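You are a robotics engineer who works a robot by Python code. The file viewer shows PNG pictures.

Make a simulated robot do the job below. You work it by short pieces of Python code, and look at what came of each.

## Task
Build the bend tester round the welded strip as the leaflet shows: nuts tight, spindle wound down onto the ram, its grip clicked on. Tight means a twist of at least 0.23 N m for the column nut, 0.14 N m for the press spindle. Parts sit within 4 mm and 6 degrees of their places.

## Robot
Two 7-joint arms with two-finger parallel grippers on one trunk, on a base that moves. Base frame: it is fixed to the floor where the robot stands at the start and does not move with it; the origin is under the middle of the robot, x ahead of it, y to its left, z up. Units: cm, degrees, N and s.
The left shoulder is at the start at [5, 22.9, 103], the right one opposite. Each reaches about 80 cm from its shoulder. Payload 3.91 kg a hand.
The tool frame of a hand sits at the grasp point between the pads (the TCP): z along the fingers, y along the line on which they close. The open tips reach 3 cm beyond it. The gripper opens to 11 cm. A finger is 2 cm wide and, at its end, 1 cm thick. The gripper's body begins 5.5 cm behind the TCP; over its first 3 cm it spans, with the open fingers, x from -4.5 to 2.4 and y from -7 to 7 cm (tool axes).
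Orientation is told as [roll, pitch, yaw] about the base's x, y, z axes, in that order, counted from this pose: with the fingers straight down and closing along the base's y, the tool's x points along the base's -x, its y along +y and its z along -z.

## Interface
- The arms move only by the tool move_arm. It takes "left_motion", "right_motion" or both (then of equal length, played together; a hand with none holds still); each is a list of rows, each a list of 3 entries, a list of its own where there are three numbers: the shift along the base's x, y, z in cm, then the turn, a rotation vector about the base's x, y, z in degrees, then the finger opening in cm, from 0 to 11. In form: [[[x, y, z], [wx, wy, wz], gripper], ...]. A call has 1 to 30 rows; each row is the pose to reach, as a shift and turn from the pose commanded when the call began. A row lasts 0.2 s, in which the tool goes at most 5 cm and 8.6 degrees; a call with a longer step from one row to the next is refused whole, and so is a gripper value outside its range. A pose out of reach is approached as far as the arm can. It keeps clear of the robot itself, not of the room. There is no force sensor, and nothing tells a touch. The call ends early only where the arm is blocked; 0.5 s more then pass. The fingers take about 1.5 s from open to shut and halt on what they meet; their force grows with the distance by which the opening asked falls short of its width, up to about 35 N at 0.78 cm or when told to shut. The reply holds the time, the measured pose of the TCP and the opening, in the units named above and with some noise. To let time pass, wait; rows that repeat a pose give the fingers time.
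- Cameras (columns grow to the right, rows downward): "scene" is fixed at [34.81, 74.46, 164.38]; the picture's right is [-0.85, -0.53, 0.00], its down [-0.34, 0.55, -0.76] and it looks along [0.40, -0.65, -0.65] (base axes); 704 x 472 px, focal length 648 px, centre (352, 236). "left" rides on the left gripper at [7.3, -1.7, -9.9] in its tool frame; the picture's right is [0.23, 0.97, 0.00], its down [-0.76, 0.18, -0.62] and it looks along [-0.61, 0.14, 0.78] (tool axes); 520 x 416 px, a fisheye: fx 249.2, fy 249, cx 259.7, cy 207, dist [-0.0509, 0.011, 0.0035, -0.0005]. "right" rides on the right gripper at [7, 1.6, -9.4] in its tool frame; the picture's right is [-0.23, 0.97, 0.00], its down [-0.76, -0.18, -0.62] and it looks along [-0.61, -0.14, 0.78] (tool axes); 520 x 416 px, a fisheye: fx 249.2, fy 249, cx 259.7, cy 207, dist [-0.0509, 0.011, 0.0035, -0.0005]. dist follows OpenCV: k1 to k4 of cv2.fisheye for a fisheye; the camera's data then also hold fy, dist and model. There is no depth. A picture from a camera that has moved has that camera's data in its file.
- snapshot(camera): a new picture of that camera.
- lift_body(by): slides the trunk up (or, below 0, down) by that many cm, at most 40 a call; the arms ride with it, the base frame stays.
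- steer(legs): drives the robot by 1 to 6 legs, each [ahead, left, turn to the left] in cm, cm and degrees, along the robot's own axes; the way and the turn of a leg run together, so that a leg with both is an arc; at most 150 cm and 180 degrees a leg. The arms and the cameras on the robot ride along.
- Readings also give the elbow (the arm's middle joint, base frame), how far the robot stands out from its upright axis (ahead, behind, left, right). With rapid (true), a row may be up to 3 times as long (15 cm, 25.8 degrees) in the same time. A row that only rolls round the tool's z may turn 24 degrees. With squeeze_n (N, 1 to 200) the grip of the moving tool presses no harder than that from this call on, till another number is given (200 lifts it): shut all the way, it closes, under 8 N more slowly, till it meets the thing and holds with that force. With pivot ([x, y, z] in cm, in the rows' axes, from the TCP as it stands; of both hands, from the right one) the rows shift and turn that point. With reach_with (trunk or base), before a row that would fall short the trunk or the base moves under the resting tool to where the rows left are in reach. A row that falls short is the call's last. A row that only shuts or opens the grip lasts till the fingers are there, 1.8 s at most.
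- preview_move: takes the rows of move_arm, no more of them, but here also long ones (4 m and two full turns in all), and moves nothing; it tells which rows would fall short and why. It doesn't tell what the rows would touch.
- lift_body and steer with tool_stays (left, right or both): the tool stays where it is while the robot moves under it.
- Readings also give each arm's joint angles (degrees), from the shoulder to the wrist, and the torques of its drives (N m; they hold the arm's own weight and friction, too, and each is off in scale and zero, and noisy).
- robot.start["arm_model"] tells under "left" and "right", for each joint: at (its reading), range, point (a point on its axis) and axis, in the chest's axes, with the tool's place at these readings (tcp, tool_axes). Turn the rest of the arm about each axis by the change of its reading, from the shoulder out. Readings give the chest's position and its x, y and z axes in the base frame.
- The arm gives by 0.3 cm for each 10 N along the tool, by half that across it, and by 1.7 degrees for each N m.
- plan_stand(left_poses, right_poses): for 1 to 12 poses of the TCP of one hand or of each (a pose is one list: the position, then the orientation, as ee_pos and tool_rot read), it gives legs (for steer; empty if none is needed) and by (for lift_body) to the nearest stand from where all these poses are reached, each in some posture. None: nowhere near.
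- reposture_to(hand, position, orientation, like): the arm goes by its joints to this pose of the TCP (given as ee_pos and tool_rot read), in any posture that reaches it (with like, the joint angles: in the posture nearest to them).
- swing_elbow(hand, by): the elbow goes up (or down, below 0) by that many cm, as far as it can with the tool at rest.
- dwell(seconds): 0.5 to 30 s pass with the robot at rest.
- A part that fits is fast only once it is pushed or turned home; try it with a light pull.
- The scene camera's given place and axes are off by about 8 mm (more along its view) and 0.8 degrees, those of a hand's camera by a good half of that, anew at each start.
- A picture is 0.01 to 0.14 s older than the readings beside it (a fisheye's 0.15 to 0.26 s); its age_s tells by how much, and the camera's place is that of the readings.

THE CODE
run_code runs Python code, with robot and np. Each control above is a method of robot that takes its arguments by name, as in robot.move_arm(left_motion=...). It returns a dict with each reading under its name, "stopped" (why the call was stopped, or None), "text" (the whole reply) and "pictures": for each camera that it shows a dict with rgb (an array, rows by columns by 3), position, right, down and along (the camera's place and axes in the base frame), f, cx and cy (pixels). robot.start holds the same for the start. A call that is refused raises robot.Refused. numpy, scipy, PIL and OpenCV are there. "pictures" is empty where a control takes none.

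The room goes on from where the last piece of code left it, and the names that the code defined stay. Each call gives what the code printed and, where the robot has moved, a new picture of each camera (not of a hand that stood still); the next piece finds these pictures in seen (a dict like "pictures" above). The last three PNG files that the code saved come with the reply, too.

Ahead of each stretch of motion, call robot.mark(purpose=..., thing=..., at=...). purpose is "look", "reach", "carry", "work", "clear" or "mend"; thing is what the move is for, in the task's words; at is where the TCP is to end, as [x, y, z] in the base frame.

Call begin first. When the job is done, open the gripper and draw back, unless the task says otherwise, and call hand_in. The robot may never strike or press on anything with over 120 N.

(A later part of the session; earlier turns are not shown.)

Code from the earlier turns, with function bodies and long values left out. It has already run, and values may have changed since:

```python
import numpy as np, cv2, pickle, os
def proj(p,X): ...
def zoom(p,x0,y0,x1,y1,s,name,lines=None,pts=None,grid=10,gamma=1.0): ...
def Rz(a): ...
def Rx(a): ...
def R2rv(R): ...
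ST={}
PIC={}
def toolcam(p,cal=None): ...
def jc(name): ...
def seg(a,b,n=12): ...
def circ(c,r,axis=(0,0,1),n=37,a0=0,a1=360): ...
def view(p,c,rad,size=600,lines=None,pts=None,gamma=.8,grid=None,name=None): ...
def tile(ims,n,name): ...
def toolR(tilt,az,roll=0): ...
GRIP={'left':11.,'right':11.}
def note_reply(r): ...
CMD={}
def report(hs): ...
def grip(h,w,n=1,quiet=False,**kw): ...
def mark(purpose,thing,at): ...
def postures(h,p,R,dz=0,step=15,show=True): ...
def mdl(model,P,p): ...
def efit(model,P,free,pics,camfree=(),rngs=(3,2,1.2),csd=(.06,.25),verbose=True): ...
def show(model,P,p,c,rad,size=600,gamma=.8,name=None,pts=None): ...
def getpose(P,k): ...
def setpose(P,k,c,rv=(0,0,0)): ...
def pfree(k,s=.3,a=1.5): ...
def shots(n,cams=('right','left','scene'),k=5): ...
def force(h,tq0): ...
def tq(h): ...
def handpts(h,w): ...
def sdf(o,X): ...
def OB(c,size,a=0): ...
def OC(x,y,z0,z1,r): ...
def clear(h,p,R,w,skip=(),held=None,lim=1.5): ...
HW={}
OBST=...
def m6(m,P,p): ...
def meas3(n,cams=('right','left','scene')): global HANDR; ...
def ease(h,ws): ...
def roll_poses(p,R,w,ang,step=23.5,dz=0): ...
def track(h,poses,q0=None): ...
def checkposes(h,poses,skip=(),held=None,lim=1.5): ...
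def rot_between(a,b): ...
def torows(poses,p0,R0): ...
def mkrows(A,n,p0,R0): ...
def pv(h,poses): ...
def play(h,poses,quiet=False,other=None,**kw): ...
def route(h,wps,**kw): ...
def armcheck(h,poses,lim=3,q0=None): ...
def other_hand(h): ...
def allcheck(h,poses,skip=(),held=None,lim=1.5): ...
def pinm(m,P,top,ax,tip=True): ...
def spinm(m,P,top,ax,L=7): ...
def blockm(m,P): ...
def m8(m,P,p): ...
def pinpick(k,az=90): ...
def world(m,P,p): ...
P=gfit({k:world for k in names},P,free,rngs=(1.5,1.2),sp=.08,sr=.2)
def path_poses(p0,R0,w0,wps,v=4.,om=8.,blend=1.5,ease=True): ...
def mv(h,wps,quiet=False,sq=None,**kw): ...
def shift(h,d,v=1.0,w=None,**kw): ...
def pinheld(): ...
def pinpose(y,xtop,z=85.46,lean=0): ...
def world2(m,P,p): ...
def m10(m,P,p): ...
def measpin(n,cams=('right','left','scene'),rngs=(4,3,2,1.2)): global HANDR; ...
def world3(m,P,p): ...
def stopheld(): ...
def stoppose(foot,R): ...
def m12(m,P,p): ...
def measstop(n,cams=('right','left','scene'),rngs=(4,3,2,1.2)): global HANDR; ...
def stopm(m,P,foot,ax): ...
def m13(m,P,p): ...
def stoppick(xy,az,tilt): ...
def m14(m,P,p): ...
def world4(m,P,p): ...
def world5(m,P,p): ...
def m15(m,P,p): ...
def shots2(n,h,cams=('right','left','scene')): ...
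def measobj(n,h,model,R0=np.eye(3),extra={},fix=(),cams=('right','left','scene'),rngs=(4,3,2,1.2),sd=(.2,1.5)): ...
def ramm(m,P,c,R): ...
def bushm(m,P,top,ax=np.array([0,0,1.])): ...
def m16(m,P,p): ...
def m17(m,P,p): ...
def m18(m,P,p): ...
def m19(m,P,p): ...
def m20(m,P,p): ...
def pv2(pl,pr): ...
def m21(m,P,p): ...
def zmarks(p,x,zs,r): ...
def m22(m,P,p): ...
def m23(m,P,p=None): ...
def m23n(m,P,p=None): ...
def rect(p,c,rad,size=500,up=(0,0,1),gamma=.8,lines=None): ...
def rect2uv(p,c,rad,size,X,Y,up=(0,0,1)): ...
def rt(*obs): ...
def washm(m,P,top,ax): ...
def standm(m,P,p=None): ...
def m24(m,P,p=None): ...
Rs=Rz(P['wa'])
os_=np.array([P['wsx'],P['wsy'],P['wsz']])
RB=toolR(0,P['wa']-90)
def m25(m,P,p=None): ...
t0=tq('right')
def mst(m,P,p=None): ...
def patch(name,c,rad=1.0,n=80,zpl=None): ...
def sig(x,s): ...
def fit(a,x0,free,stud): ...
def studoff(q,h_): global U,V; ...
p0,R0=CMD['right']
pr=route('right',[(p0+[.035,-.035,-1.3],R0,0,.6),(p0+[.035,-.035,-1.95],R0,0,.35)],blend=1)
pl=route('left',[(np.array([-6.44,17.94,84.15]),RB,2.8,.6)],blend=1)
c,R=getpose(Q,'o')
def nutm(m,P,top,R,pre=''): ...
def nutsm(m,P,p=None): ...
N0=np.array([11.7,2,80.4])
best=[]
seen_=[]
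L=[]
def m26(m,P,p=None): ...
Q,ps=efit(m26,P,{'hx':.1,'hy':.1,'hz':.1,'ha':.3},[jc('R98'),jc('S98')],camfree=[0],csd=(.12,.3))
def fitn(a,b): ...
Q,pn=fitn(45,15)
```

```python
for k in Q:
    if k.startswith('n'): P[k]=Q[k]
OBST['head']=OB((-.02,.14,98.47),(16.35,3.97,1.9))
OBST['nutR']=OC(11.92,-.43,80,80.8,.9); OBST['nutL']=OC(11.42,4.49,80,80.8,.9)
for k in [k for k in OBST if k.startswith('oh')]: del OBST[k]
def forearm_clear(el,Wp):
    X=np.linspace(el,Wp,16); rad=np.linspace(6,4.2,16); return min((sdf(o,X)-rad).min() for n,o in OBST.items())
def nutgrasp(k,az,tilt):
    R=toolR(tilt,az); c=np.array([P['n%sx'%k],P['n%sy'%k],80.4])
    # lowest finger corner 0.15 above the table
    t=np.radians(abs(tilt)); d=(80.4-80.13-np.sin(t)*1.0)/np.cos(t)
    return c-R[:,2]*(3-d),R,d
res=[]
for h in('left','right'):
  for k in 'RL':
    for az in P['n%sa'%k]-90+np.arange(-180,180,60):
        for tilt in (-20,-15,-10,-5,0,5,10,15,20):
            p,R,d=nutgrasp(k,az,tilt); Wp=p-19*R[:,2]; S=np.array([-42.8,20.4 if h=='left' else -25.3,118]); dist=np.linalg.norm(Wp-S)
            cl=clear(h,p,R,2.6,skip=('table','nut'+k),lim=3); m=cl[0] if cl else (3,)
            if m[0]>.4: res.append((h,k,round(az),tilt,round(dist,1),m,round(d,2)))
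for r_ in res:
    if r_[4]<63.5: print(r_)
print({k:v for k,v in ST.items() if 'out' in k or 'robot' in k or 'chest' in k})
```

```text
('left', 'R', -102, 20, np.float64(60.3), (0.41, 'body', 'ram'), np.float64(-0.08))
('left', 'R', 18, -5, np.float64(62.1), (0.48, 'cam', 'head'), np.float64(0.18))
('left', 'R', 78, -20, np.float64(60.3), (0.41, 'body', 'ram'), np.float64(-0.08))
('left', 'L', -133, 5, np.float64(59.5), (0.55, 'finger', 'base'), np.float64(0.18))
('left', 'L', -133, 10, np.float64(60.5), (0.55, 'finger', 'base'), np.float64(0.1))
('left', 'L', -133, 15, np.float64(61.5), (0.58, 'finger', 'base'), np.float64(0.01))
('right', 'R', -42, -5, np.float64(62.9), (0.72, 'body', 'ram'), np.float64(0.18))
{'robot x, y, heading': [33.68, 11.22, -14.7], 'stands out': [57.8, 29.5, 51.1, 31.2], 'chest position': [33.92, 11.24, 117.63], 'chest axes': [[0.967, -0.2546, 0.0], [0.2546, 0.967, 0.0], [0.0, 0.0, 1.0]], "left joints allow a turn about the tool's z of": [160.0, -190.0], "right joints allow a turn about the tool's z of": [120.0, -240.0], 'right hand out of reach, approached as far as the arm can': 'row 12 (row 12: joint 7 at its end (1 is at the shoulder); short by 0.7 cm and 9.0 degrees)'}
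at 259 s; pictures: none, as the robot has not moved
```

```python
def best_post(h,p,R):
    out=postures(h,p,R,show=False,step=15); r=[]
    for sw,q,m,el in out:
        if m>5: r.append((round(float(forearm_clear(el,p-19*R[:,2])),1),int(sw),np.round(q).astype(int).tolist()))
    return r
for h,k,azs,tilts in (('right','R',range(70,125,8),(10,14,18,22,26)),('right','R',range(-110,-55,8),(-10,-14,-18,-22,-26)),('left','L',range(-200,-110,10),(0,3,6)),('left','L',range(-20,70,10),(0,-3,-6))):
    print(h,k)
    for az in azs:
        row=[]
        for tilt in tilts:
            p,R,d=nutgrasp(k,az,tilt); Wp=p-19*R[:,2]; S=np.array([-42.8,20.4 if h=='left' else -25.3,117.7]); dist=np.linalg.norm(Wp-S)
            cl=clear(h,p,R,2.5,skip=('table','nut'+k),lim=3); m=cl[0]
            row.append('%d: %.1f %.2f %s/%s'%(tilt,dist,m[0],m[1],m[2]))
        print(' ',az,' | '.join(row))
```

```text
right R
  70 10: 59.6 -0.74 body/ram | 14: 58.7 -0.72 body/ram | 18: 57.9 -0.73 body/ram | 22: 57.2 -0.66 body/colF | 26: 56.5 -0.55 body/colF
  78 10: 60.0 -0.74 body/ram | 14: 59.3 -0.69 body/ram | 18: 58.7 -0.62 body/ram | 22: 58.1 -0.34 body/colF | 26: 57.6 0.25 body/colF
  86 10: 60.5 -0.71 body/ram | 14: 59.9 -0.64 body/ram | 18: 59.5 -0.19 body/colF | 22: 59.1 0.41 body/colF | 26: 58.8 1.02 finger/base
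  94 10: 61.0 -0.62 body/ram | 14: 60.6 -0.29 body/ram | 18: 60.3 0.44 body/ram | 22: 60.1 1.12 finger/base | 26: 60.0 1.12 finger/base
  102 10: 61.5 -0.47 body/ram | 14: 61.3 0.14 body/ram | 18: 61.2 0.97 body/ram | 22: 61.2 1.04 finger/base | 26: 61.3 1.05 finger/base
  110 10: 62.0 -0.01 body/ram | 14: 62.0 0.70 body/ram | 18: 62.2 0.99 finger/base | 22: 62.3 1.01 finger/base | 26: 62.6 1.03 finger/base
  118 10: 62.5 0.41 body/ram | 14: 62.7 0.74 body/leaflet | 18: 63.1 0.54 body/leaflet | 22: 63.5 0.51 body/leaflet | 26: 63.9 0.53 body/leaflet
right R
  -110 -10: 59.6 -0.74 body/ram | -14: 58.7 -0.72 body/ram | -18: 57.9 -0.73 body/ram | -22: 57.2 -0.66 body/colF | -26: 56.5 -0.55 body/colF
  -102 -10: 60.0 -0.74 body/ram | -14: 59.3 -0.69 body/ram | -18: 58.7 -0.62 body/ram | -22: 58.1 -0.34 body/colF | -26: 57.6 0.25 body/colF
  -94 -10: 60.5 -0.71 body/ram | -14: 59.9 -0.64 body/ram | -18: 59.5 -0.19 body/colF | -22: 59.1 0.41 body/colF | -26: 58.8 1.02 finger/base
  -86 -10: 61.0 -0.62 body/ram | -14: 60.6 -0.29 body/ram | -18: 60.3 0.44 body/ram | -22: 60.1 1.12 finger/base | -26: 60.0 1.12 finger/base
  -78 -10: 61.5 -0.47 body/ram | -14: 61.3 0.14 body/ram | -18: 61.2 0.97 body/ram | -22: 61.2 1.04 finger/base | -26: 61.3 1.05 finger/base
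  -70 -10: 62.0 -0.01 body/ram | -14: 62.0 0.70 body/ram | -18: 62.2 0.99 finger/base | -22: 62.3 1.01 finger/base | -26: 62.6 1.03 finger/base
  -62 -10: 62.5 0.41 body/ram | -14: 62.7 0.74 body/leaflet | -18: 63.1 0.54 body/leaflet | -22: 63.5 0.51 body/leaflet | -26: 63.9 0.53 body/leaflet
left L
  -200 0: 58.6 -0.58 body/ram | 3: 59.7 -0.24 cam/leaflet | 6: 60.8 -0.30 cam/leaflet
  -190 0: 58.6 0.11 body/ram | 3: 59.7 -0.18 cam/leaflet | 6: 60.8 -0.30 cam/leaflet
  -180 0: 58.6 0.12 wrist/head | 3: 59.7 0.19 cam/leaflet | 6: 60.7 -0.30 cam/leaflet
  -170 0: 58.6 -0.14 body/ram | 3: 59.6 -0.02 body/ram | 6: 60.6 -0.29 cam/leaflet
  -160 0: 58.6 -0.33 body/ram | 3: 59.5 0.19 body/ram | 6: 60.4 0.05 cam/leaflet
  -150 0: 58.6 -0.14 body/ram | 3: 59.4 0.34 body/ram | 6: 60.2 0.88 cam/leaflet
  -140 0: 58.6 -0.08 body/ram | 3: 59.2 0.37 body/ram | 6: 59.9 0.70 finger/base
  -130 0: 58.6 -0.20 body/ram | 3: 59.1 0.29 body/ram | 6: 59.5 0.55 finger/base
  -120 0: 58.6 -0.43 body/ram | 3: 58.9 0.12 body/ram | 6: 59.2 0.47 finger/base
left L
  -20 0: 58.6 -0.58 body/ram | -3: 59.7 -0.08 body/ram | -6: 60.8 0.52 body/ram
  -10 0: 58.6 0.11 body/ram | -3: 59.7 0.10 cam/ram | -6: 60.8 0.07 cam/ram
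  0 0: 58.6 -0.75 cam/ram | -3: 59.7 -0.72 cam/ram | -6: 60.7 -0.73 cam/ram
  10 0: 58.6 -0.75 cam/ram | -3: 59.6 -0.76 cam/colF | -6: 60.6 -0.78 cam/colF
  20 0: 58.6 -0.75 cam/ram | -3: 59.5 -0.74 cam/colF | -6: 60.4 -0.73 cam/ram
  30 0: 58.6 -0.76 cam/colF | -3: 59.4 -0.72 cam/colF | -6: 60.2 -0.78 cam/colF
  40 0: 58.6 -0.72 cam/ram | -3: 59.2 -0.72 cam/ram | -6: 59.9 -0.73 cam/ram
  50 0: 58.6 -0.60 cam/ram | -3: 59.1 -0.60 cam/ram | -6: 59.5 -0.61 cam/ram
  60 0: 58.6 0.12 wrist/head | -3: 58.9 0.19 cam/ram | -6: 59.2 0.19 cam/ram
at 259 s; pictures: none, as the robot has not moved
```

```python
fr={n:v for n,v in pfree('wB',.1,3).items() if n!='wBc'}; fr['wBz']=.03
Q,ps=efit(standm,P,fr,[jc('L98')],camfree=[0],csd=(.12,.3)); w=ps[0]
c,Rw=getpose(Q,'wB'); hpL=w['Rt'].T@(c-w['tcp']); HRL=w['Rt'].T; print('in hand',hpL,'tcp-cmd',w['tcp']-CMD['left'][0])
SF=np.array([-6.23,.13]); SB=np.array([6.15,.14])
pG,RG,d=nutgrasp('R',93,20); print(pG,d,best_post('right',pG,RG))
p0,R0=CMD['right']
pre=pG-RG[:,2]*3.0
pr=route('right',[(p0+[0,0,3.2],R0,4.9,2.),(p0+[2,-8,3.8],toolR(3,160),4),(np.array([9,-14,99]),toolR(14,120),3),(pG-RG[:,2]*10+[0,-2,0],RG,2.8),(pre,RG,2.8,3)])
allcheck('right',pr)
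p0,R0=CMD['left']; RW=toolR(0,-80)
TW=np.r_[SF,101.6]+[0,0,hpL[2]]
pl=route('left',[(p0+[0,0,2],R0,0,2.),(p0+[0,-2,14],R0,0),(TW+[0,7,.6],RW,0),(TW,RW,0,3)])
heldL=np.vstack([circ(hpL+[0,0,z],1.0) for z in(0,.2)])
sv=CMD['right']; CMD['right']=pr[-1][:2]; allcheck('left',pl,held=heldL,skip=('washB',)); CMD['right']=sv
print(len(pl),len(pr)); pv2(pl,pr)
show(standm,Q,w,c,3,name='a.png')
```

```text
wBx=-6.42(0.02) wBy=17.88(0.02) wBz=81.70(0.03) wBa=1.08(1.22) wBb=-1.36(1.64)
n,med: [(254, 0.31)] cam [[0.05, -0.14, -0.03, 0.08, -0.01, -0.21]]
in hand [ 0.03 -0.03  2.43] tcp-cmd [ 0.06 -0.08 -0.02]
[11.98 -1.48 83.29] -0.07664223569769517 [(3.0, 0, [59, -15, -9, 29, 19, -84, -77]), (3.1, 15, [60, -11, -23, 29, 34, -82, -73]), (3.1, 15, [60, -11, -23, 29, -146, 82, 107]), (3.2, 30, [61, -8, -37, 29, 48, -80, -70]), (3.2, 30, [61, -8, -37, 29, -132, 80, 110]), (3.3, 45, [64, -6, -52, 29, 62, -77, -68]), (3.3, 45, [64, -6, -52, 29, -118, 77, 112]), (3.4, 60, [67, -4, -66, 29, 76, -73, -66]), (3.4, 60, [67, -4, -66, 29, -104, 73, 114]), (3.4, 75, [71, -3, -80, 29, 90, -69, -66]), (3.4, 75, [71, -3, -80, 29, -90, 69, 114]), (3.4, 90, [75, -2, -95, 29, 105, -66, -67]), (3.4, 90, [75, -2, -95, 29, -75, 66, 113]), (3.4, 105, [78, -3, -109, 29, 120, -62, -68]), (3.4, 105, [78, -3, -109, 29, -60, 62, 112]), (3.4, 120, [82, -5, -123, 29, 136, -59, -71]), (3.4, 120, [82, -5, -123, 29, -44, 59, 109]), (3.4, 135, [84, -7, -138, 29, 152, -57, -75]), (3.4, 135, [84, -7, -138, 29, -28, 57, 105])]
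clearances [(0.42, 'finger', 'head', 0), (0.79, 'body', 'ram', 18)]
20 rows; joint margin (24.9, 18, [80.0, 2.0, -103.0, 37.0, -67.0, 64.0, 116.0]) err 0.00 end [  80.    2. -102.   37.  -67.   64.  117.] forearm {}
clearances [(0.47, 'finger', 'studN', 9), (0.49, 'finger', 'ridgeB', 0), (0.58, 'held', 'ridgeB', 0), (0.61, 'held', 'studN', 9), (0.99, 'finger', 'wstand', 0), (1.23, 'finger', 'washA', 0), (1.36, 'held', 'wstand', 0)]
13 rows; joint margin (16.2, 7, [91.0, 31.0, -81.0, 107.0, 94.0, -99.0, -4.0]) err 0.00 end [ 93.  20. -83. 100.  94. -97.   0.] forearm {}
13 20
preview: every row is in reach
view origin 199 124 scale 5.769
at 259 s; pictures: scene, a.png
```

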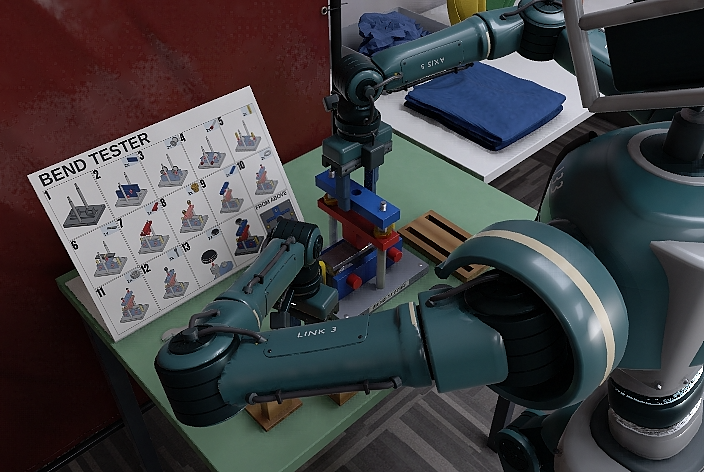

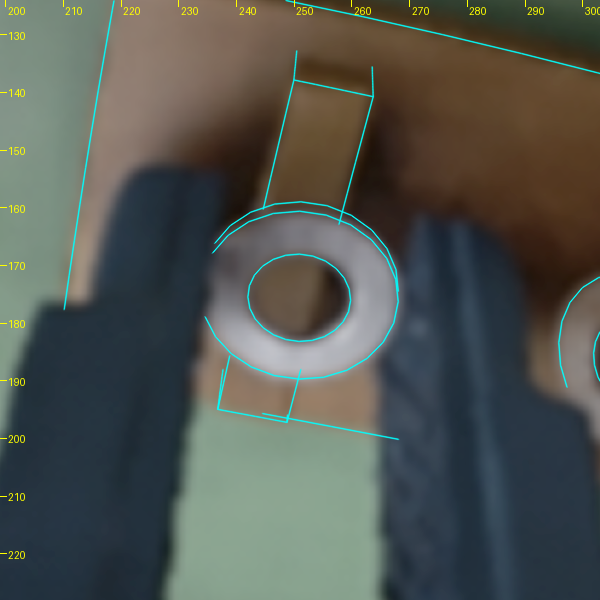

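```python
from scipy.spatial import cKDTree
def hh(pl,pr):
    n=max(len(pl),len(pr)); best=(99,)
    for i in range(n):
        S=[]
        for h,ps_ in(('left',pl),('right',pr)):
            p,R,w=ps_[min(i,len(ps_)-1)]; S.append(np.vstack([v[::3] for v in handpts(h,max(w,HW[h])).values()])@R.T+p)
        d=cKDTree(S[0]).query(S[1])[0].min()
        if d<best[0]: best=(round(float(d),1),i)
    print('hand-hand',best); return best[0]
p0,R0=CMD['left']
pl=route('left',[(p0+[0,0,2],R0,0,1.5),(p0+[0,-2,14],R0,0),(TW+[0,7,.7],RW,0),(TW,RW,0,2)],v=2.6)
print(len(pl))
if hh(pl,pr)>4:
    mark('carry','washer',TW)
    play('left',pl,other=pr)
    P['wBin']=0; del OBST['washB']
    def m27(m,P,p=None):
        m26(m,P,p); c,R=getpose(P,'o'); washm(m,P,c,R[:,2])
    hp,HR=hpL,HRL
    Q,ps=measobj(99,'left',m27,fix=('oc',),cams=('left','scene','right'),rngs=(3,2,1.2))
    tile([show(m27,Q,ps[0],(-6.2,0,101),3,size=600),show(m27,Q,ps[1],(-6.2,0,101),4,size=600),show(m27,Q,ps[2],(11.9,0,80.5),5,size=600)],3,'a.png')
```

```text
18
hand-hand (8.8, 0)
left at [ -6.18   0.1  104.1 ] off cmd [ 0.05 -0.03  0.07] rot [-0.02  0.1  -0.3 ] w 1.89 q [91.9, 19.8, -82.6, 100.0, 93.3, -97.6, 0.0] tq [13.02, 0.17, 6.11, -0.21, 0.06, -0.04, -0.01] t 263.5
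right at [12.18 -2.39 86.12] off cmd [0.14 0.11 0.01] rot [ 0.22 -0.27  0.3 ] w 2.85 q [81.2, 1.3, -106.3, 36.6, -63.1, 63.1, 115.1] tq [17.46, 0.47, 3.9, -0.89, 0.17, -0.17, 0.13] t 263.5
ox=-6.18(0.02) oy=0.11(0.04) oz=101.54(0.07) oa=-0.39(1.00) ob=-0.01(1.14)
n,med: [(737, 0.33), (927, 0.25), (317, 0.29)] cam [[-0.01, -0.0, -0.01, -0.08, 0.05, -0.13], [0.04, -0.04, -0.1, 0.09, -0.07, 0.08]]
tcp-cmd [ 0.05 -0.02 -0.04] [-0.13  0.07 -0.39] by hand [ -6.21   0.13 101.56] [-0.12 -0.08 -8.41]
view origin 200 123 scale 6.000
view origin 357 175 scale 11.538
view origin 192 93 scale 4.478
at 264 s; pictures: scene, right, left, a.png
```

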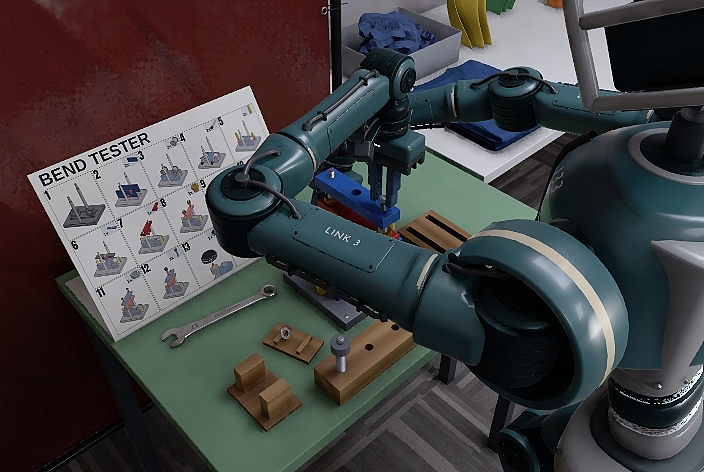

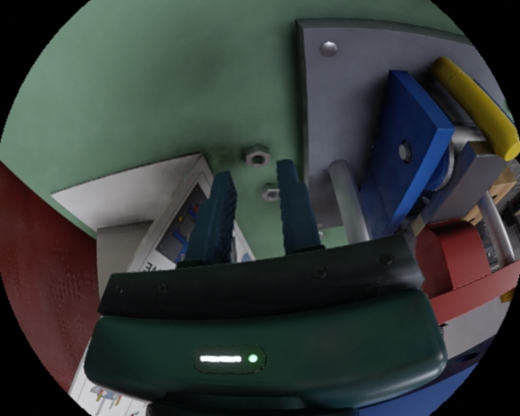

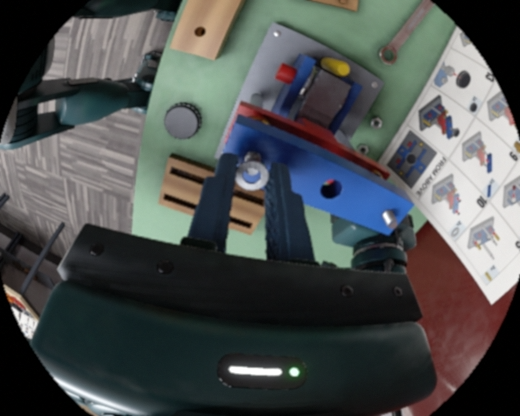

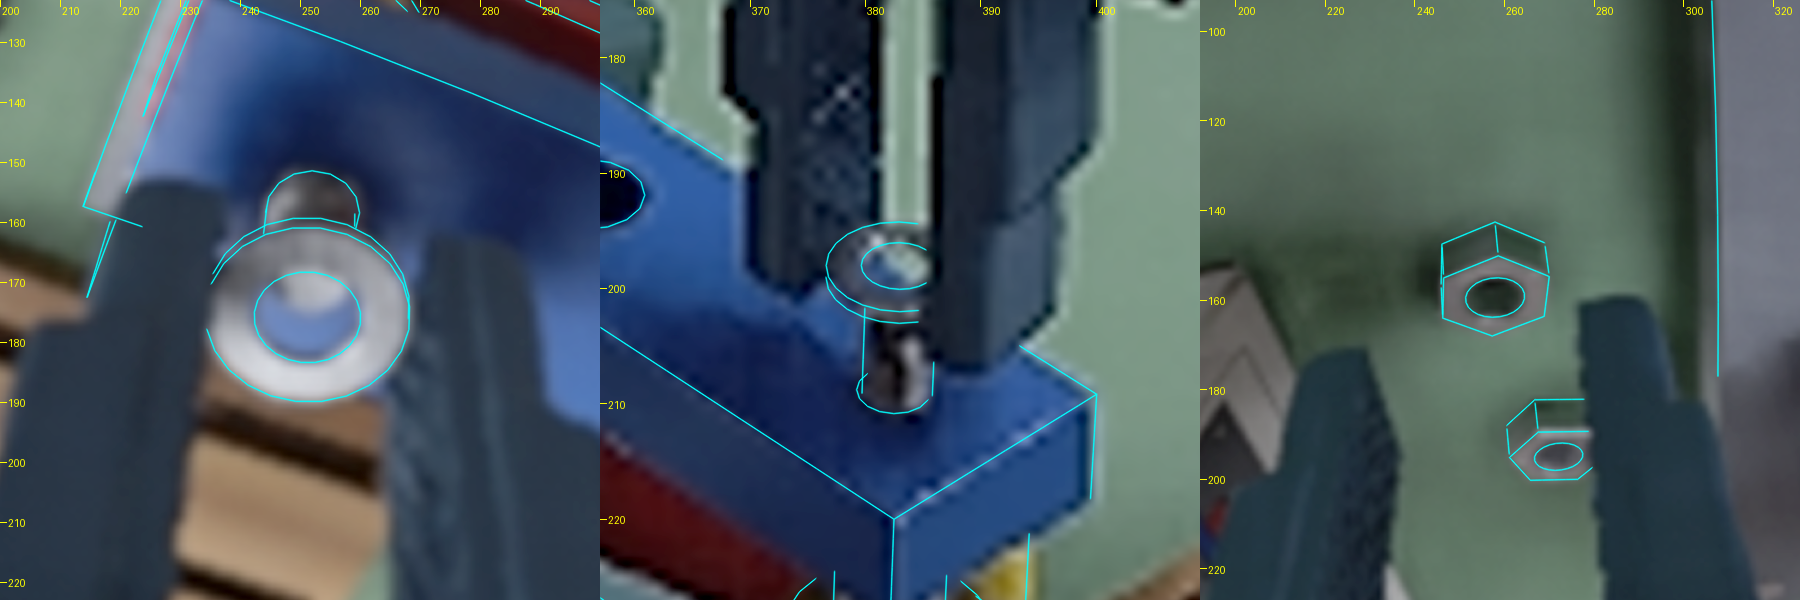

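```python
t0L=tq('left')
p0,R0=CMD['left']
mark('carry','washer',p0+[0,0,-1.45])
mv('left',[(p0+[-.01,.01,-1.45],R0,0,.35)],blend=1)
print(force('left',t0L))
Q,ps=measobj(100,'left',m27,fix=('oc',),cams=('left','scene'),rngs=(3,2,1.2))
tile([show(m27,Q,ps[0],(-6.2,0,100),3,size=600),show(m27,Q,ps[1],(-6.2,0,100),4,size=600)],2,'a.png')
```

```text
left at [ -6.3    0.1  102.59] off cmd [-0.06 -0.04  0.01] rot [-0.02  0.1  -0.3 ] w 1.89 q [90.4, 20.1, -83.5, 100.5, 91.7, -96.4, 0.1] tq [13.05, -0.58, 6.25, -0.01, 0.09, -0.1, 0.01] t 265.2
[ 0.47  1.47 -0.6  -0.32  0.04 -0.02]
ox=-6.27(0.02) oy=0.24(0.04) oz=100.19(0.08) oa=-0.28(1.09) ob=0.06(1.13)
n,med: [(713, 0.32), (930, 0.24)] cam [[0.06, -0.05, -0.08, -0.11, -0.1, -0.05]]
tcp-cmd [ 0.01  0.01 -0.05] [-0.14 -0.   -0.31] by hand [ -6.27   0.17 100.1 ] [-0.14 -0.15 -8.33]
view origin 200 126 scale 5.882
view origin 357 179 scale 11.538
at 265 s; pictures: scene, left, a.png
```

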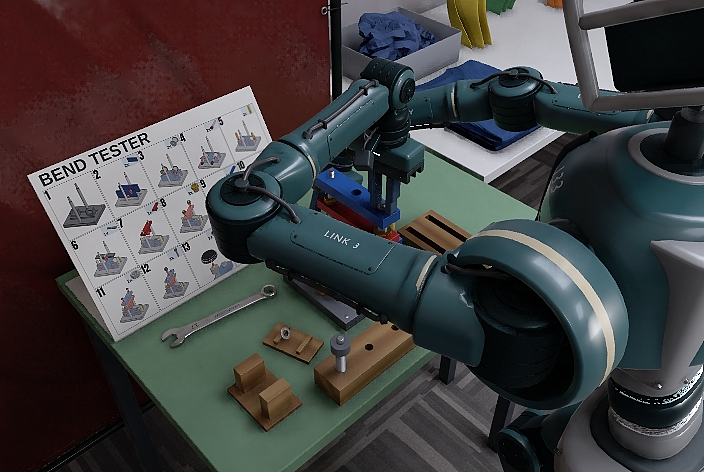

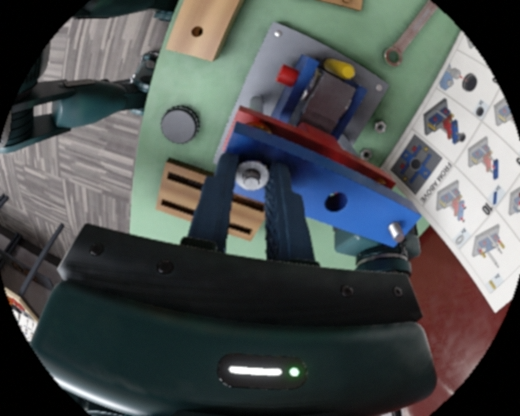

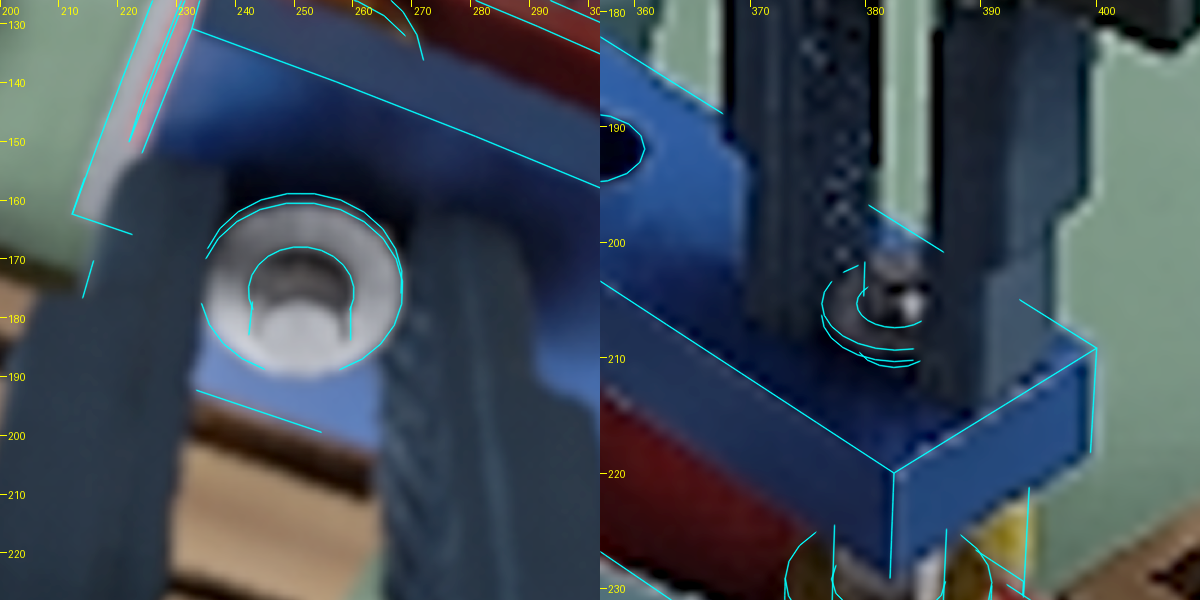

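```python
mark('clear','washer',CMD['left'][0])
grip('left',2.8); HW['left']=0
shots(101)
setpose(P,'w1',(-6.21,.14,99.62),(0,0,0))
def m28(m,P,p=None):
    m26(m,P,p)
    for k in ('w1','w2'):
        if k+'x' in P: c,R=getpose(P,k); washm(m,P,c,R[:,2])
Q,ps=efit(m28,P,{'w1x':.05,'w1y':.05,'w1z':.1},[jc('L101'),jc('S101')],camfree=[0],csd=(.12,.3),rngs=(2,1.5,1.2))
tile([show(m28,Q,ps[0],(-6.2,0,100),3,size=600),show(m28,Q,ps[1],(-6.2,0,100),4,size=600)],2,'a.png')
other_hand('left')
for az in (30,45,60,75,90,105):
    R=toolR(-45,az); p=np.r_[SB,101.3]-R@[-.97,0,2.37]
    print(az,clear('left',p,R,2.0,lim=3)[:3]); print('   ',[(b[1],b[2]) for b in best_post('left',p,R) if 55<b[1]<110 and b[2][5]<0])
```

```text
left at [ -6.3    0.1  102.59] off cmd [-0.06 -0.04  0.01] rot [-0.02  0.1  -0.3 ] w 2.75 q [90.4, 20.0, -83.5, 100.5, 91.7, -96.4, 0.1] tq [13.12, -0.34, 6.16, -0.17, 0.05, -0.04, -0.02] t 265.8
w1x=-6.26(0.02) w1y=0.15(0.03) w1z=99.57(0.05)
n,med: [(680, 0.3), (947, 0.23)] cam [[0.06, -0.06, -0.08, -0.08, -0.08, -0.06]]
view origin 200 126 scale 5.882
view origin 357 179 scale 11.538
30 [(0.5, 'finger', 'studF'), (1.41, 'finger', 'head'), (2.49, 'body', 'ohwrist')]
    []
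45 [(0.5, 'finger', 'studF'), (1.41, 'finger', 'head'), (2.74, 'finger', 'ohwrist')]
    [(75, [86, 4, -75, 29, 119, -107, 77]), (90, [89, 4, -90, 29, 133, -104, 75]), (105, [93, 4, -105, 29, 147, -102, 72])]
60 [(0.51, 'finger', 'studF'), (1.41, 'finger', 'head'), (2.71, 'finger', 'ohwrist')]
    [(60, [77, 14, -59, 51, 108, -98, 99]), (75, [83, 16, -75, 51, 121, -92, 96]), (90, [89, 17, -90, 51, 135, -87, 92]), (105, [96, 16, -106, 51, 149, -83, 87])]
75 [(0.51, 'finger', 'studF'), (1.41, 'finger', 'head'), (2.5, 'finger', 'ohwrist')]
    [(60, [73, 21, -58, 67, 105, -86, 116]), (75, [81, 25, -74, 67, 118, -79, 113]), (90, [89, 26, -90, 67, 132, -72, 108]), (105, [98, 25, -106, 67, 147, -66, 102])]
90 [(0.52, 'finger', 'studF'), (1.41, 'finger', 'head'), (2.52, 'finger', 'ohwrist')]
    [(60, [69, 27, -56, 80, 98, -76, 135]), (75, [78, 31, -73, 80, 110, -67, 132]), (90, [89, 32, -90, 80, 124, -58, 127]), (105, [100, 31, -107, 80, 140, -51, 119])]
105 [(0.53, 'finger', 'studF'), (1.41, 'finger', 'head'), (2.77, 'finger', 'ohwrist')]
    [(60, [65, 30, -55, 91, 86, -70, 155]), (75, [77, 35, -72, 91, 97, -59, 154]), (90, [89, 36, -90, 91, 109, -48, 151]), (105, [102, 35, -108, 91, 125, -39, 144])]
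at 266 s; pictures: scene, left, a.png
```

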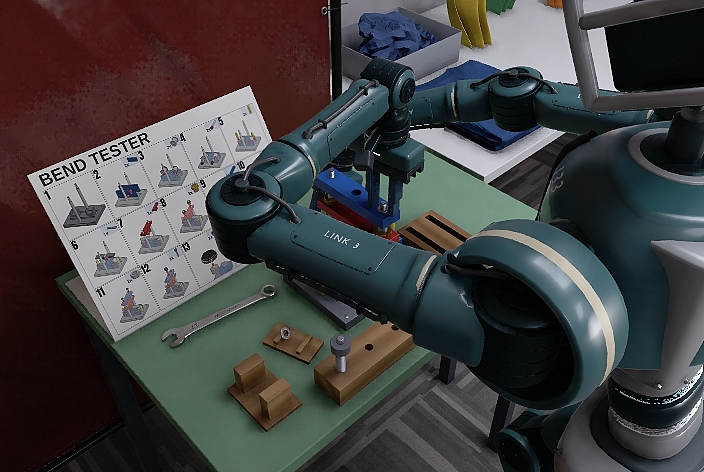

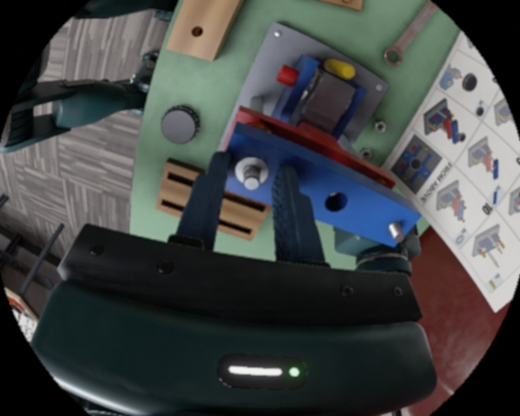

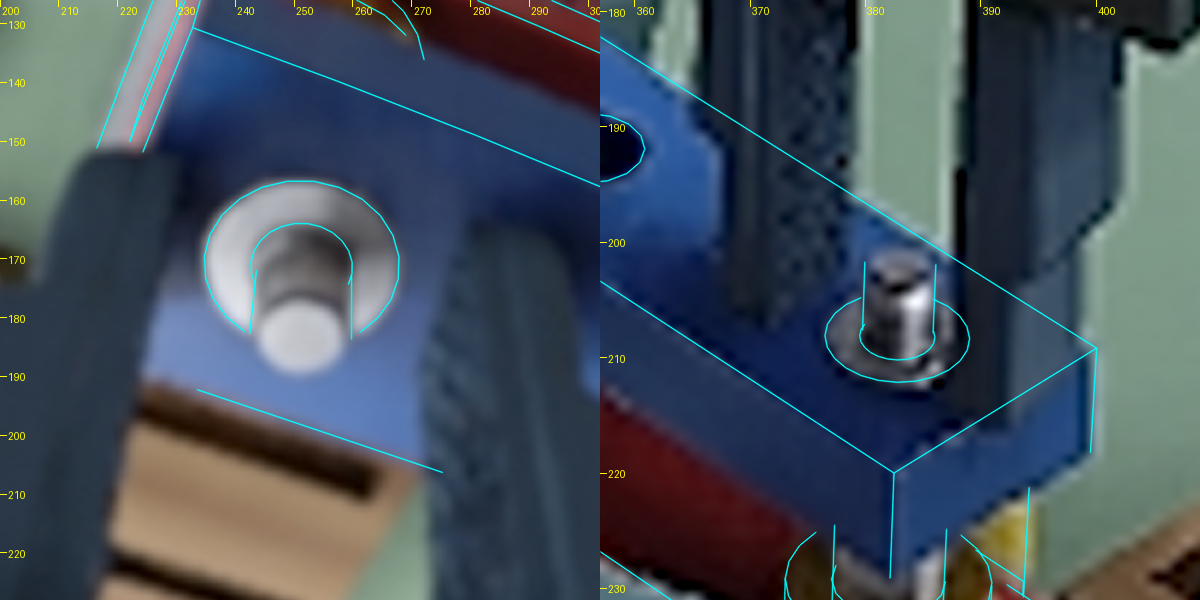

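```python
setpose(P,'w1',(-6.23,.14,99.62),(0,0,0))
RA=toolR(0,P['wa']); GA=os_+Rs@[0.70,-.33,0]; GA[2]=83.88
p0,R0=CMD['left']
pl=route('left',[(p0+[0,0,1.9],R0,2.8,1.5),(p0+[-.5,6,2.2],toolR(0,-66),2.8),(GA+[-.5,-1,14],toolR(0,-20),2.8),(GA+[0,0,5],RA,2.8),(GA+[0,0,1.5],RA,2.8,2)])
allcheck('left',pl)
if pv('left',pl):
    mark('reach','washer',GA)
    play('left',pl)
    shots(102,('left','scene'))
    fr={n:v for n,v in pfree('wA',.05,2).items() if n!='wAc'}
    Q,ps=efit(standm,P,fr,[jc('L102')],camfree=[0],csd=(.12,.3)); w=ps[0]
    print('tcp in stand',Rs.T@(w['tcp']-os_),'tcp-cmd',w['tcp']-CMD['left'][0],R2rv(w['Rt']@CMD['left'][1].T)); c,Rw=getpose(Q,'wA'); print(Rs.T@(c-os_),Rs.T@Rw[:,2])
    show(standm,Q,w,c,5,size=800,name='a.png')
```

```text
clearances [(0.53, 'finger', 'head', 0), (0.72, 'finger', 'washA', 18), (0.88, 'finger', 'studN', 0), (0.89, 'finger', 'ridgeA', 18)]
20 rows; joint margin (17.1, 2, [93.0, 24.0, -82.0, 103.0, 95.0, -98.0, 5.0]) err 0.00 end [ 72.  48. -92. 102.  75. -79.  74.] forearm {}
preview: every row is in reach
left at [-3.74 18.55 85.46] off cmd [ 0.07 -0.12  0.08] rot [-0.06  0.19 -0.47] w 2.75 q [70.9, 47.5, -89.7, 102.1, 74.6, -79.4, 73.4] tq [11.9, 1.66, 5.92, 1.71, 0.1, 0.0, 0.01] t 269.9
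wAx=-2.93(0.02) wAy=18.97(0.02) wAz=81.54(0.04) wAa=14.71(1.82) wAb=-42.06(1.64)
n,med: [(175, 0.18)] cam [[0.0, -0.03, 0.02, -0.05, 0.21, -0.08]]
tcp in stand [ 0.72 -0.44  4.73] tcp-cmd [ 0.05 -0.1   0.08] [-0.13  0.31 -0.49]
[ 1.63 -0.32  0.82] [-0.7  -0.01  0.71]
view origin 174 100 scale 5.195
at 270 s; pictures: scene, left, a.png
```

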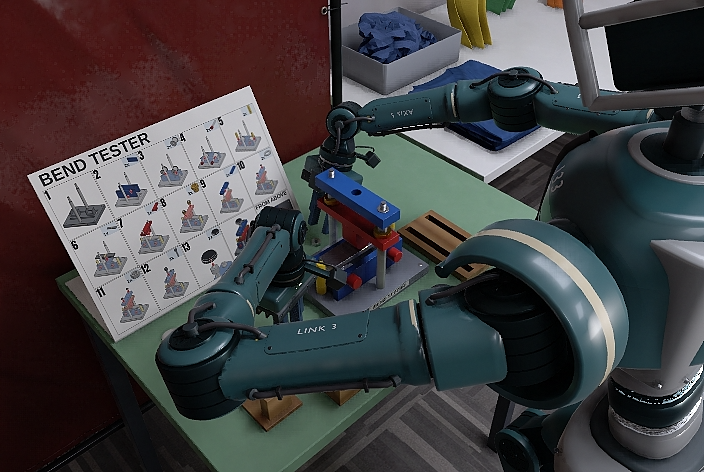

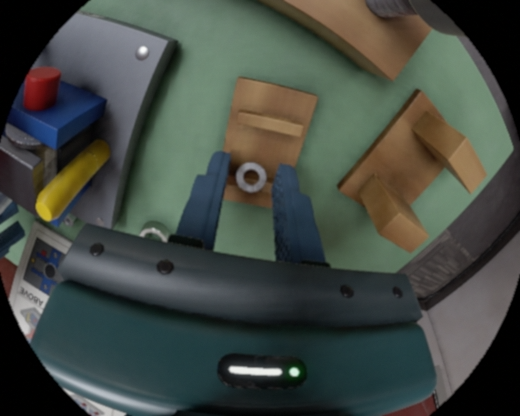

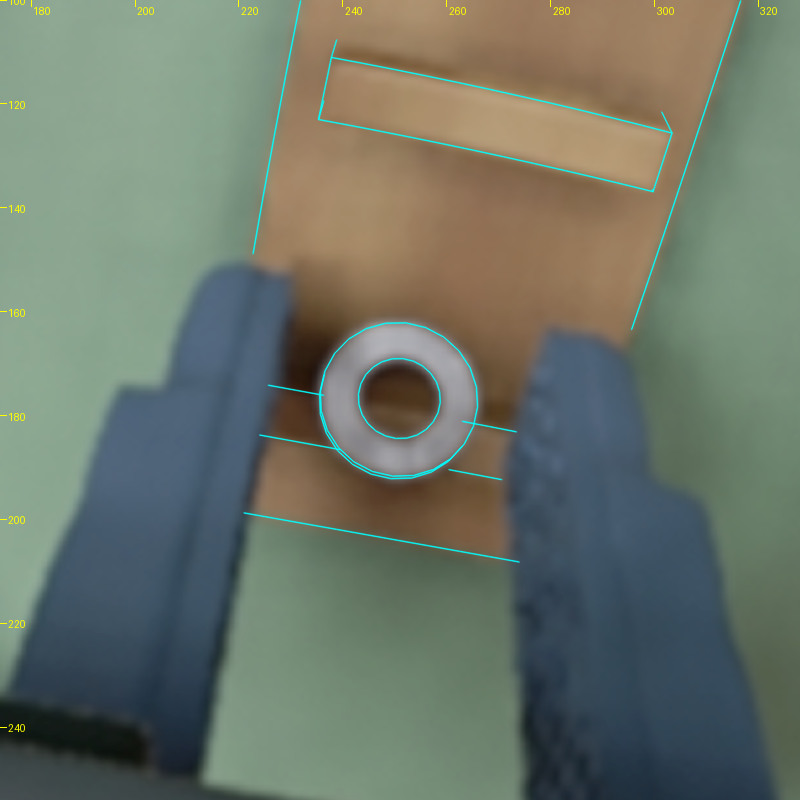

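```python
t0L=tq('left')
p0,R0=CMD['left']; R1=Rz(.5)@R0
mv('left',[(p0+Rs@[-.05,.12,-.5],R1,2.7,.5),(p0+Rs@[-.05,.12,-1.5],R1,2.6,.5),(p0+Rs@[.05,.12,-1.52],R1,2.6,.1)],blend=1)
print(force('left',t0L))
shots(103,('left','scene'))
Q,ps=efit(standm,P,fr,[jc('L103')],camfree=[0],csd=(.12,.3)); w=ps[0]
print('tcp in stand',Rs.T@(w['tcp']-os_),'tcp-cmd',w['tcp']-CMD['left'][0],R2rv(w['Rt']@CMD['left'][1].T)); c,Rw=getpose(Q,'wA'); print(Rs.T@(c-os_),Rs.T@Rw[:,2])
fl=[seg(w['tcp']+w['Rt']@[sx,sy*w['w']/2,0],w['tcp']+w['Rt']@[sx,sy*w['w']/2,3]) for sx in(-1,1) for sy in(-1,1)]
view(w,c,3.5,size=800,lines=fl+mdl(standm,Q,w).lines(),name='a.png')
```

```text
left at [-3.78 18.86 83.93] off cmd [0.02 0.06 0.07] rot [-0.25  0.13 -0.07] w 2.58 q [70.6, 47.2, -91.7, 101.0, 73.9, -77.0, 74.0] tq [11.22, 1.43, 5.82, 1.42, 0.07, -0.04, -0.02] t 271.6
[-1.2   0.38  1.18 -0.1  -0.22  0.03]
wAx=-2.93(0.02) wAy=18.97(0.02) wAz=81.54(0.04) wAa=14.85(1.81) wAb=-41.87(1.67)
n,med: [(170, 0.15)] cam [[0.02, -0.09, 0.02, -0.03, 0.11, -0.06]]
tcp in stand [ 0.73 -0.26  3.23] tcp-cmd [-0.   -0.06  0.09] [-0.21  0.18 -0.09]
[ 1.62 -0.32  0.82] [-0.7  -0.02  0.71]
view origin 188 130 scale 6.780
at 272 s; pictures: scene, left, a.png
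```

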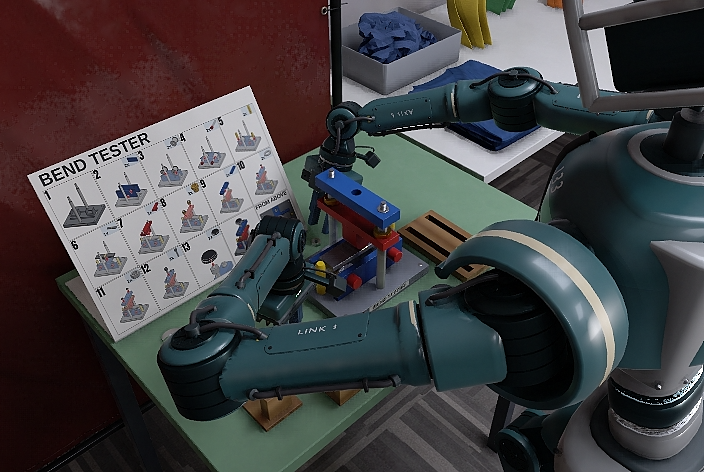

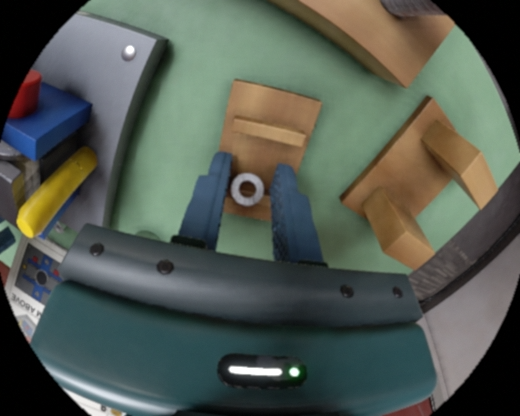

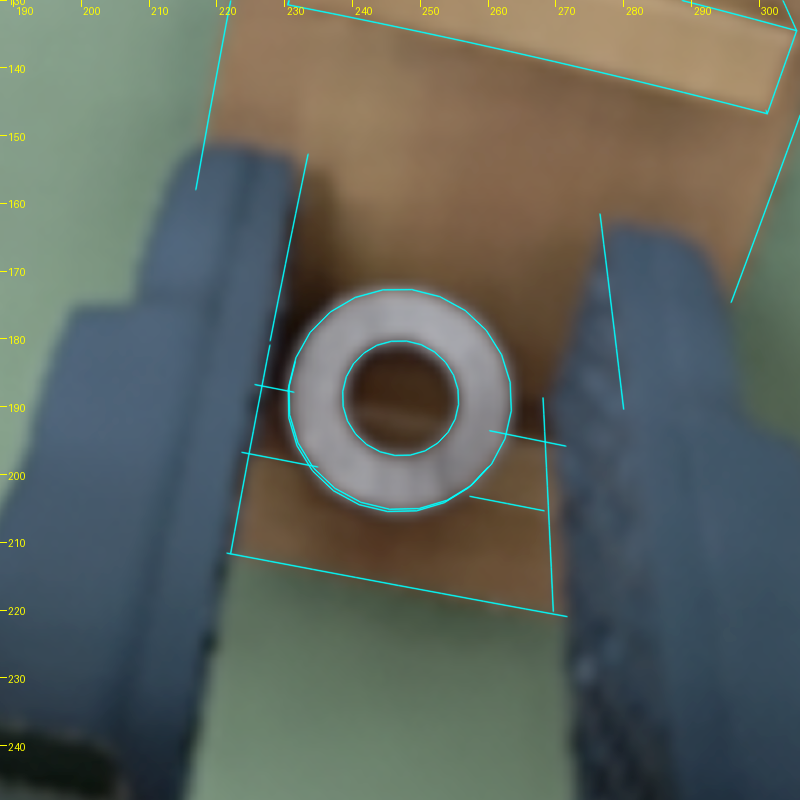

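```python
p0,R0=CMD['left']
play('left',[(p0+Rs@[.07,-.06,0],R0,2.5),(p0+Rs@[.07,-.06,0],R0,2.5)],quiet=True)
grip('left',0,squeeze_n=15); robot.dwell(seconds=.5)
shots(104,('left','scene'))
Q,ps=efit(standm,P,{n:v*3 for n,v in fr.items()},[jc('L104')],camfree=[0],csd=(.12,.3)); w=ps[0]
print('tcp in stand',Rs.T@(w['tcp']-os_),'tcp-cmd',w['tcp']-CMD['left'][0],R2rv(w['Rt']@CMD['left'][1].T)); c,Rw=getpose(Q,'wA'); print(Rs.T@(c-os_),Rs.T@Rw[:,2])
view(w,c,3.5,size=800,lines=mdl(standm,Q,w).lines(),name='a.png')
```

```text
left at [-3.73 18.79 83.89] off cmd [-0.02  0.02  0.03] rot [-0.25  0.13 -0.07] w 1.8 q [70.5, 47.0, -91.7, 100.7, 73.9, -77.0, 74.0] tq [12.32, 1.45, 6.06, 1.87, 0.18, -0.09, -0.02] t 273.3
wAx=-2.86(0.05) wAy=18.98(0.03) wAz=81.61(0.08) wAa=13.41(4.28) wAb=-41.60(3.43)
n,med: [(161, 0.17)] cam [[-0.1, -0.09, -0.01, -0.02, 0.04, -0.06]]
tcp in stand [ 0.7  -0.34  3.2 ] tcp-cmd [-0.09 -0.11  0.06] [-0.25  0.12 -0.12]
[ 1.7  -0.33  0.89] [-0.69  0.    0.72]
view origin 189 132 scale 6.780
at 274 s; pictures: scene, left, a.png
```

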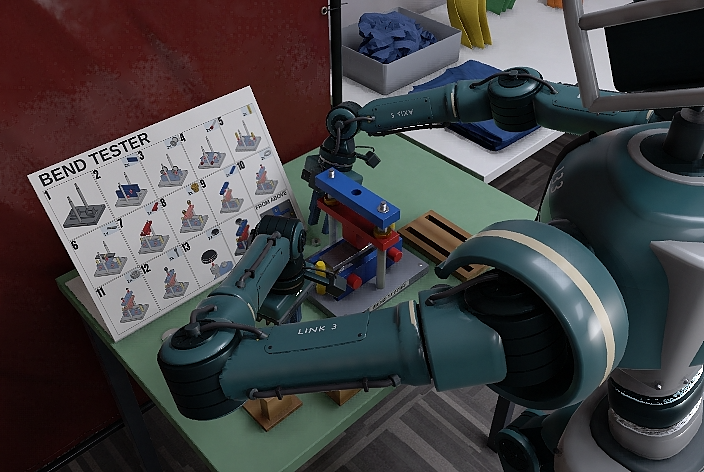

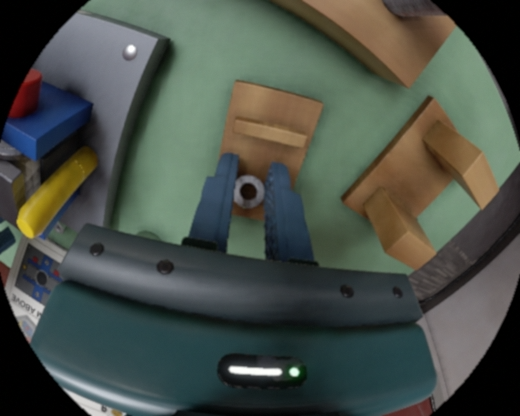

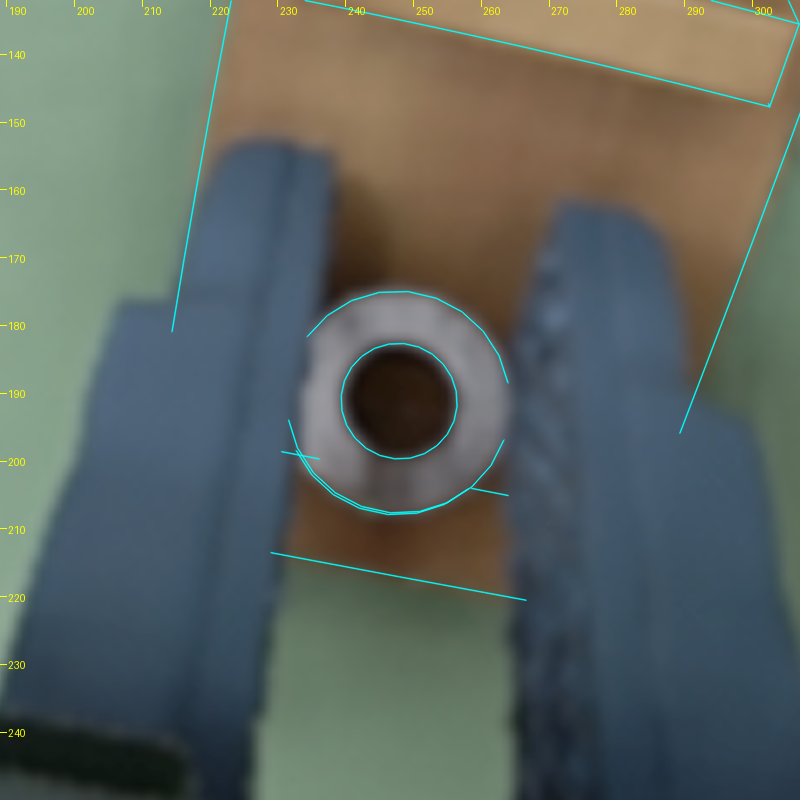

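```python
c,Rw=getpose(Q,'wA'); hpA=w['Rt'].T@(c-w['tcp']); HRA=w['Rt'].T@Rw; print(hpA,HRA[:,2])
def wonly(m,P,p=None):
    c,R=getpose(P,'o'); washm(m,P,c,R[:,2])
def inhandw(name):
    q=toolcam(name); q.pop('tcp',None); Pq=dict(P); base=Rx(180)
    def mm(m,P,p=None):
        c,R=getpose(P,'o'); washm(m,P,c,R@HRA[:,2])
    setpose(Pq,'o',hpA,(0,0,0)); q['mask']=lambda uv:np.abs(uv[:,0]-248)<11
    Q,_=efit(mm,Pq,{'ox':.3,'oy':.1,'oz':.03,'oa':1,'ob':10},[q],rngs=(3,2,1.2)); return q,Q,mm
inhandw('L104')
mark('carry','washer',(6.15,1,103))
p0,R0=CMD['left']
mv('left',[(p0+Rs@[-.1,0,1.0],R0,0,.35)],blend=1)
shots(105,('left','scene'))
q,Qw,mm=inhandw('L105')
tile([zoom(PIC[k],215,160,285,230,8,None,gamma=.8) for k in('L104','L105')],2,'a.png')
```

```text
[-1.    0.02  2.31] [ 0.69  0.   -0.72]
ox=-1.00(0.02) oy=0.01(0.01) oz=2.31(0.03) oa=0.06(1.00) ob=-0.03(3.94)
n,med: [(40, 0.13)] cam []
left at [-3.84 18.65 84.88] off cmd [-0.03 -0.09  0.02] rot [-0.25  0.13 -0.07] w 1.8 q [71.4, 47.5, -91.1, 101.8, 74.6, -78.2, 74.3] tq [11.59, 1.16, 5.83, 1.2, 0.05, -0.01, -0.01] t 275.3
ox=-1.00(0.02) oy=0.02(0.01) oz=2.31(0.03) oa=0.04(1.00) ob=1.85(4.05)
n,med: [(40, 0.13)] cam []
at 275 s; pictures: scene, left, a.png
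```

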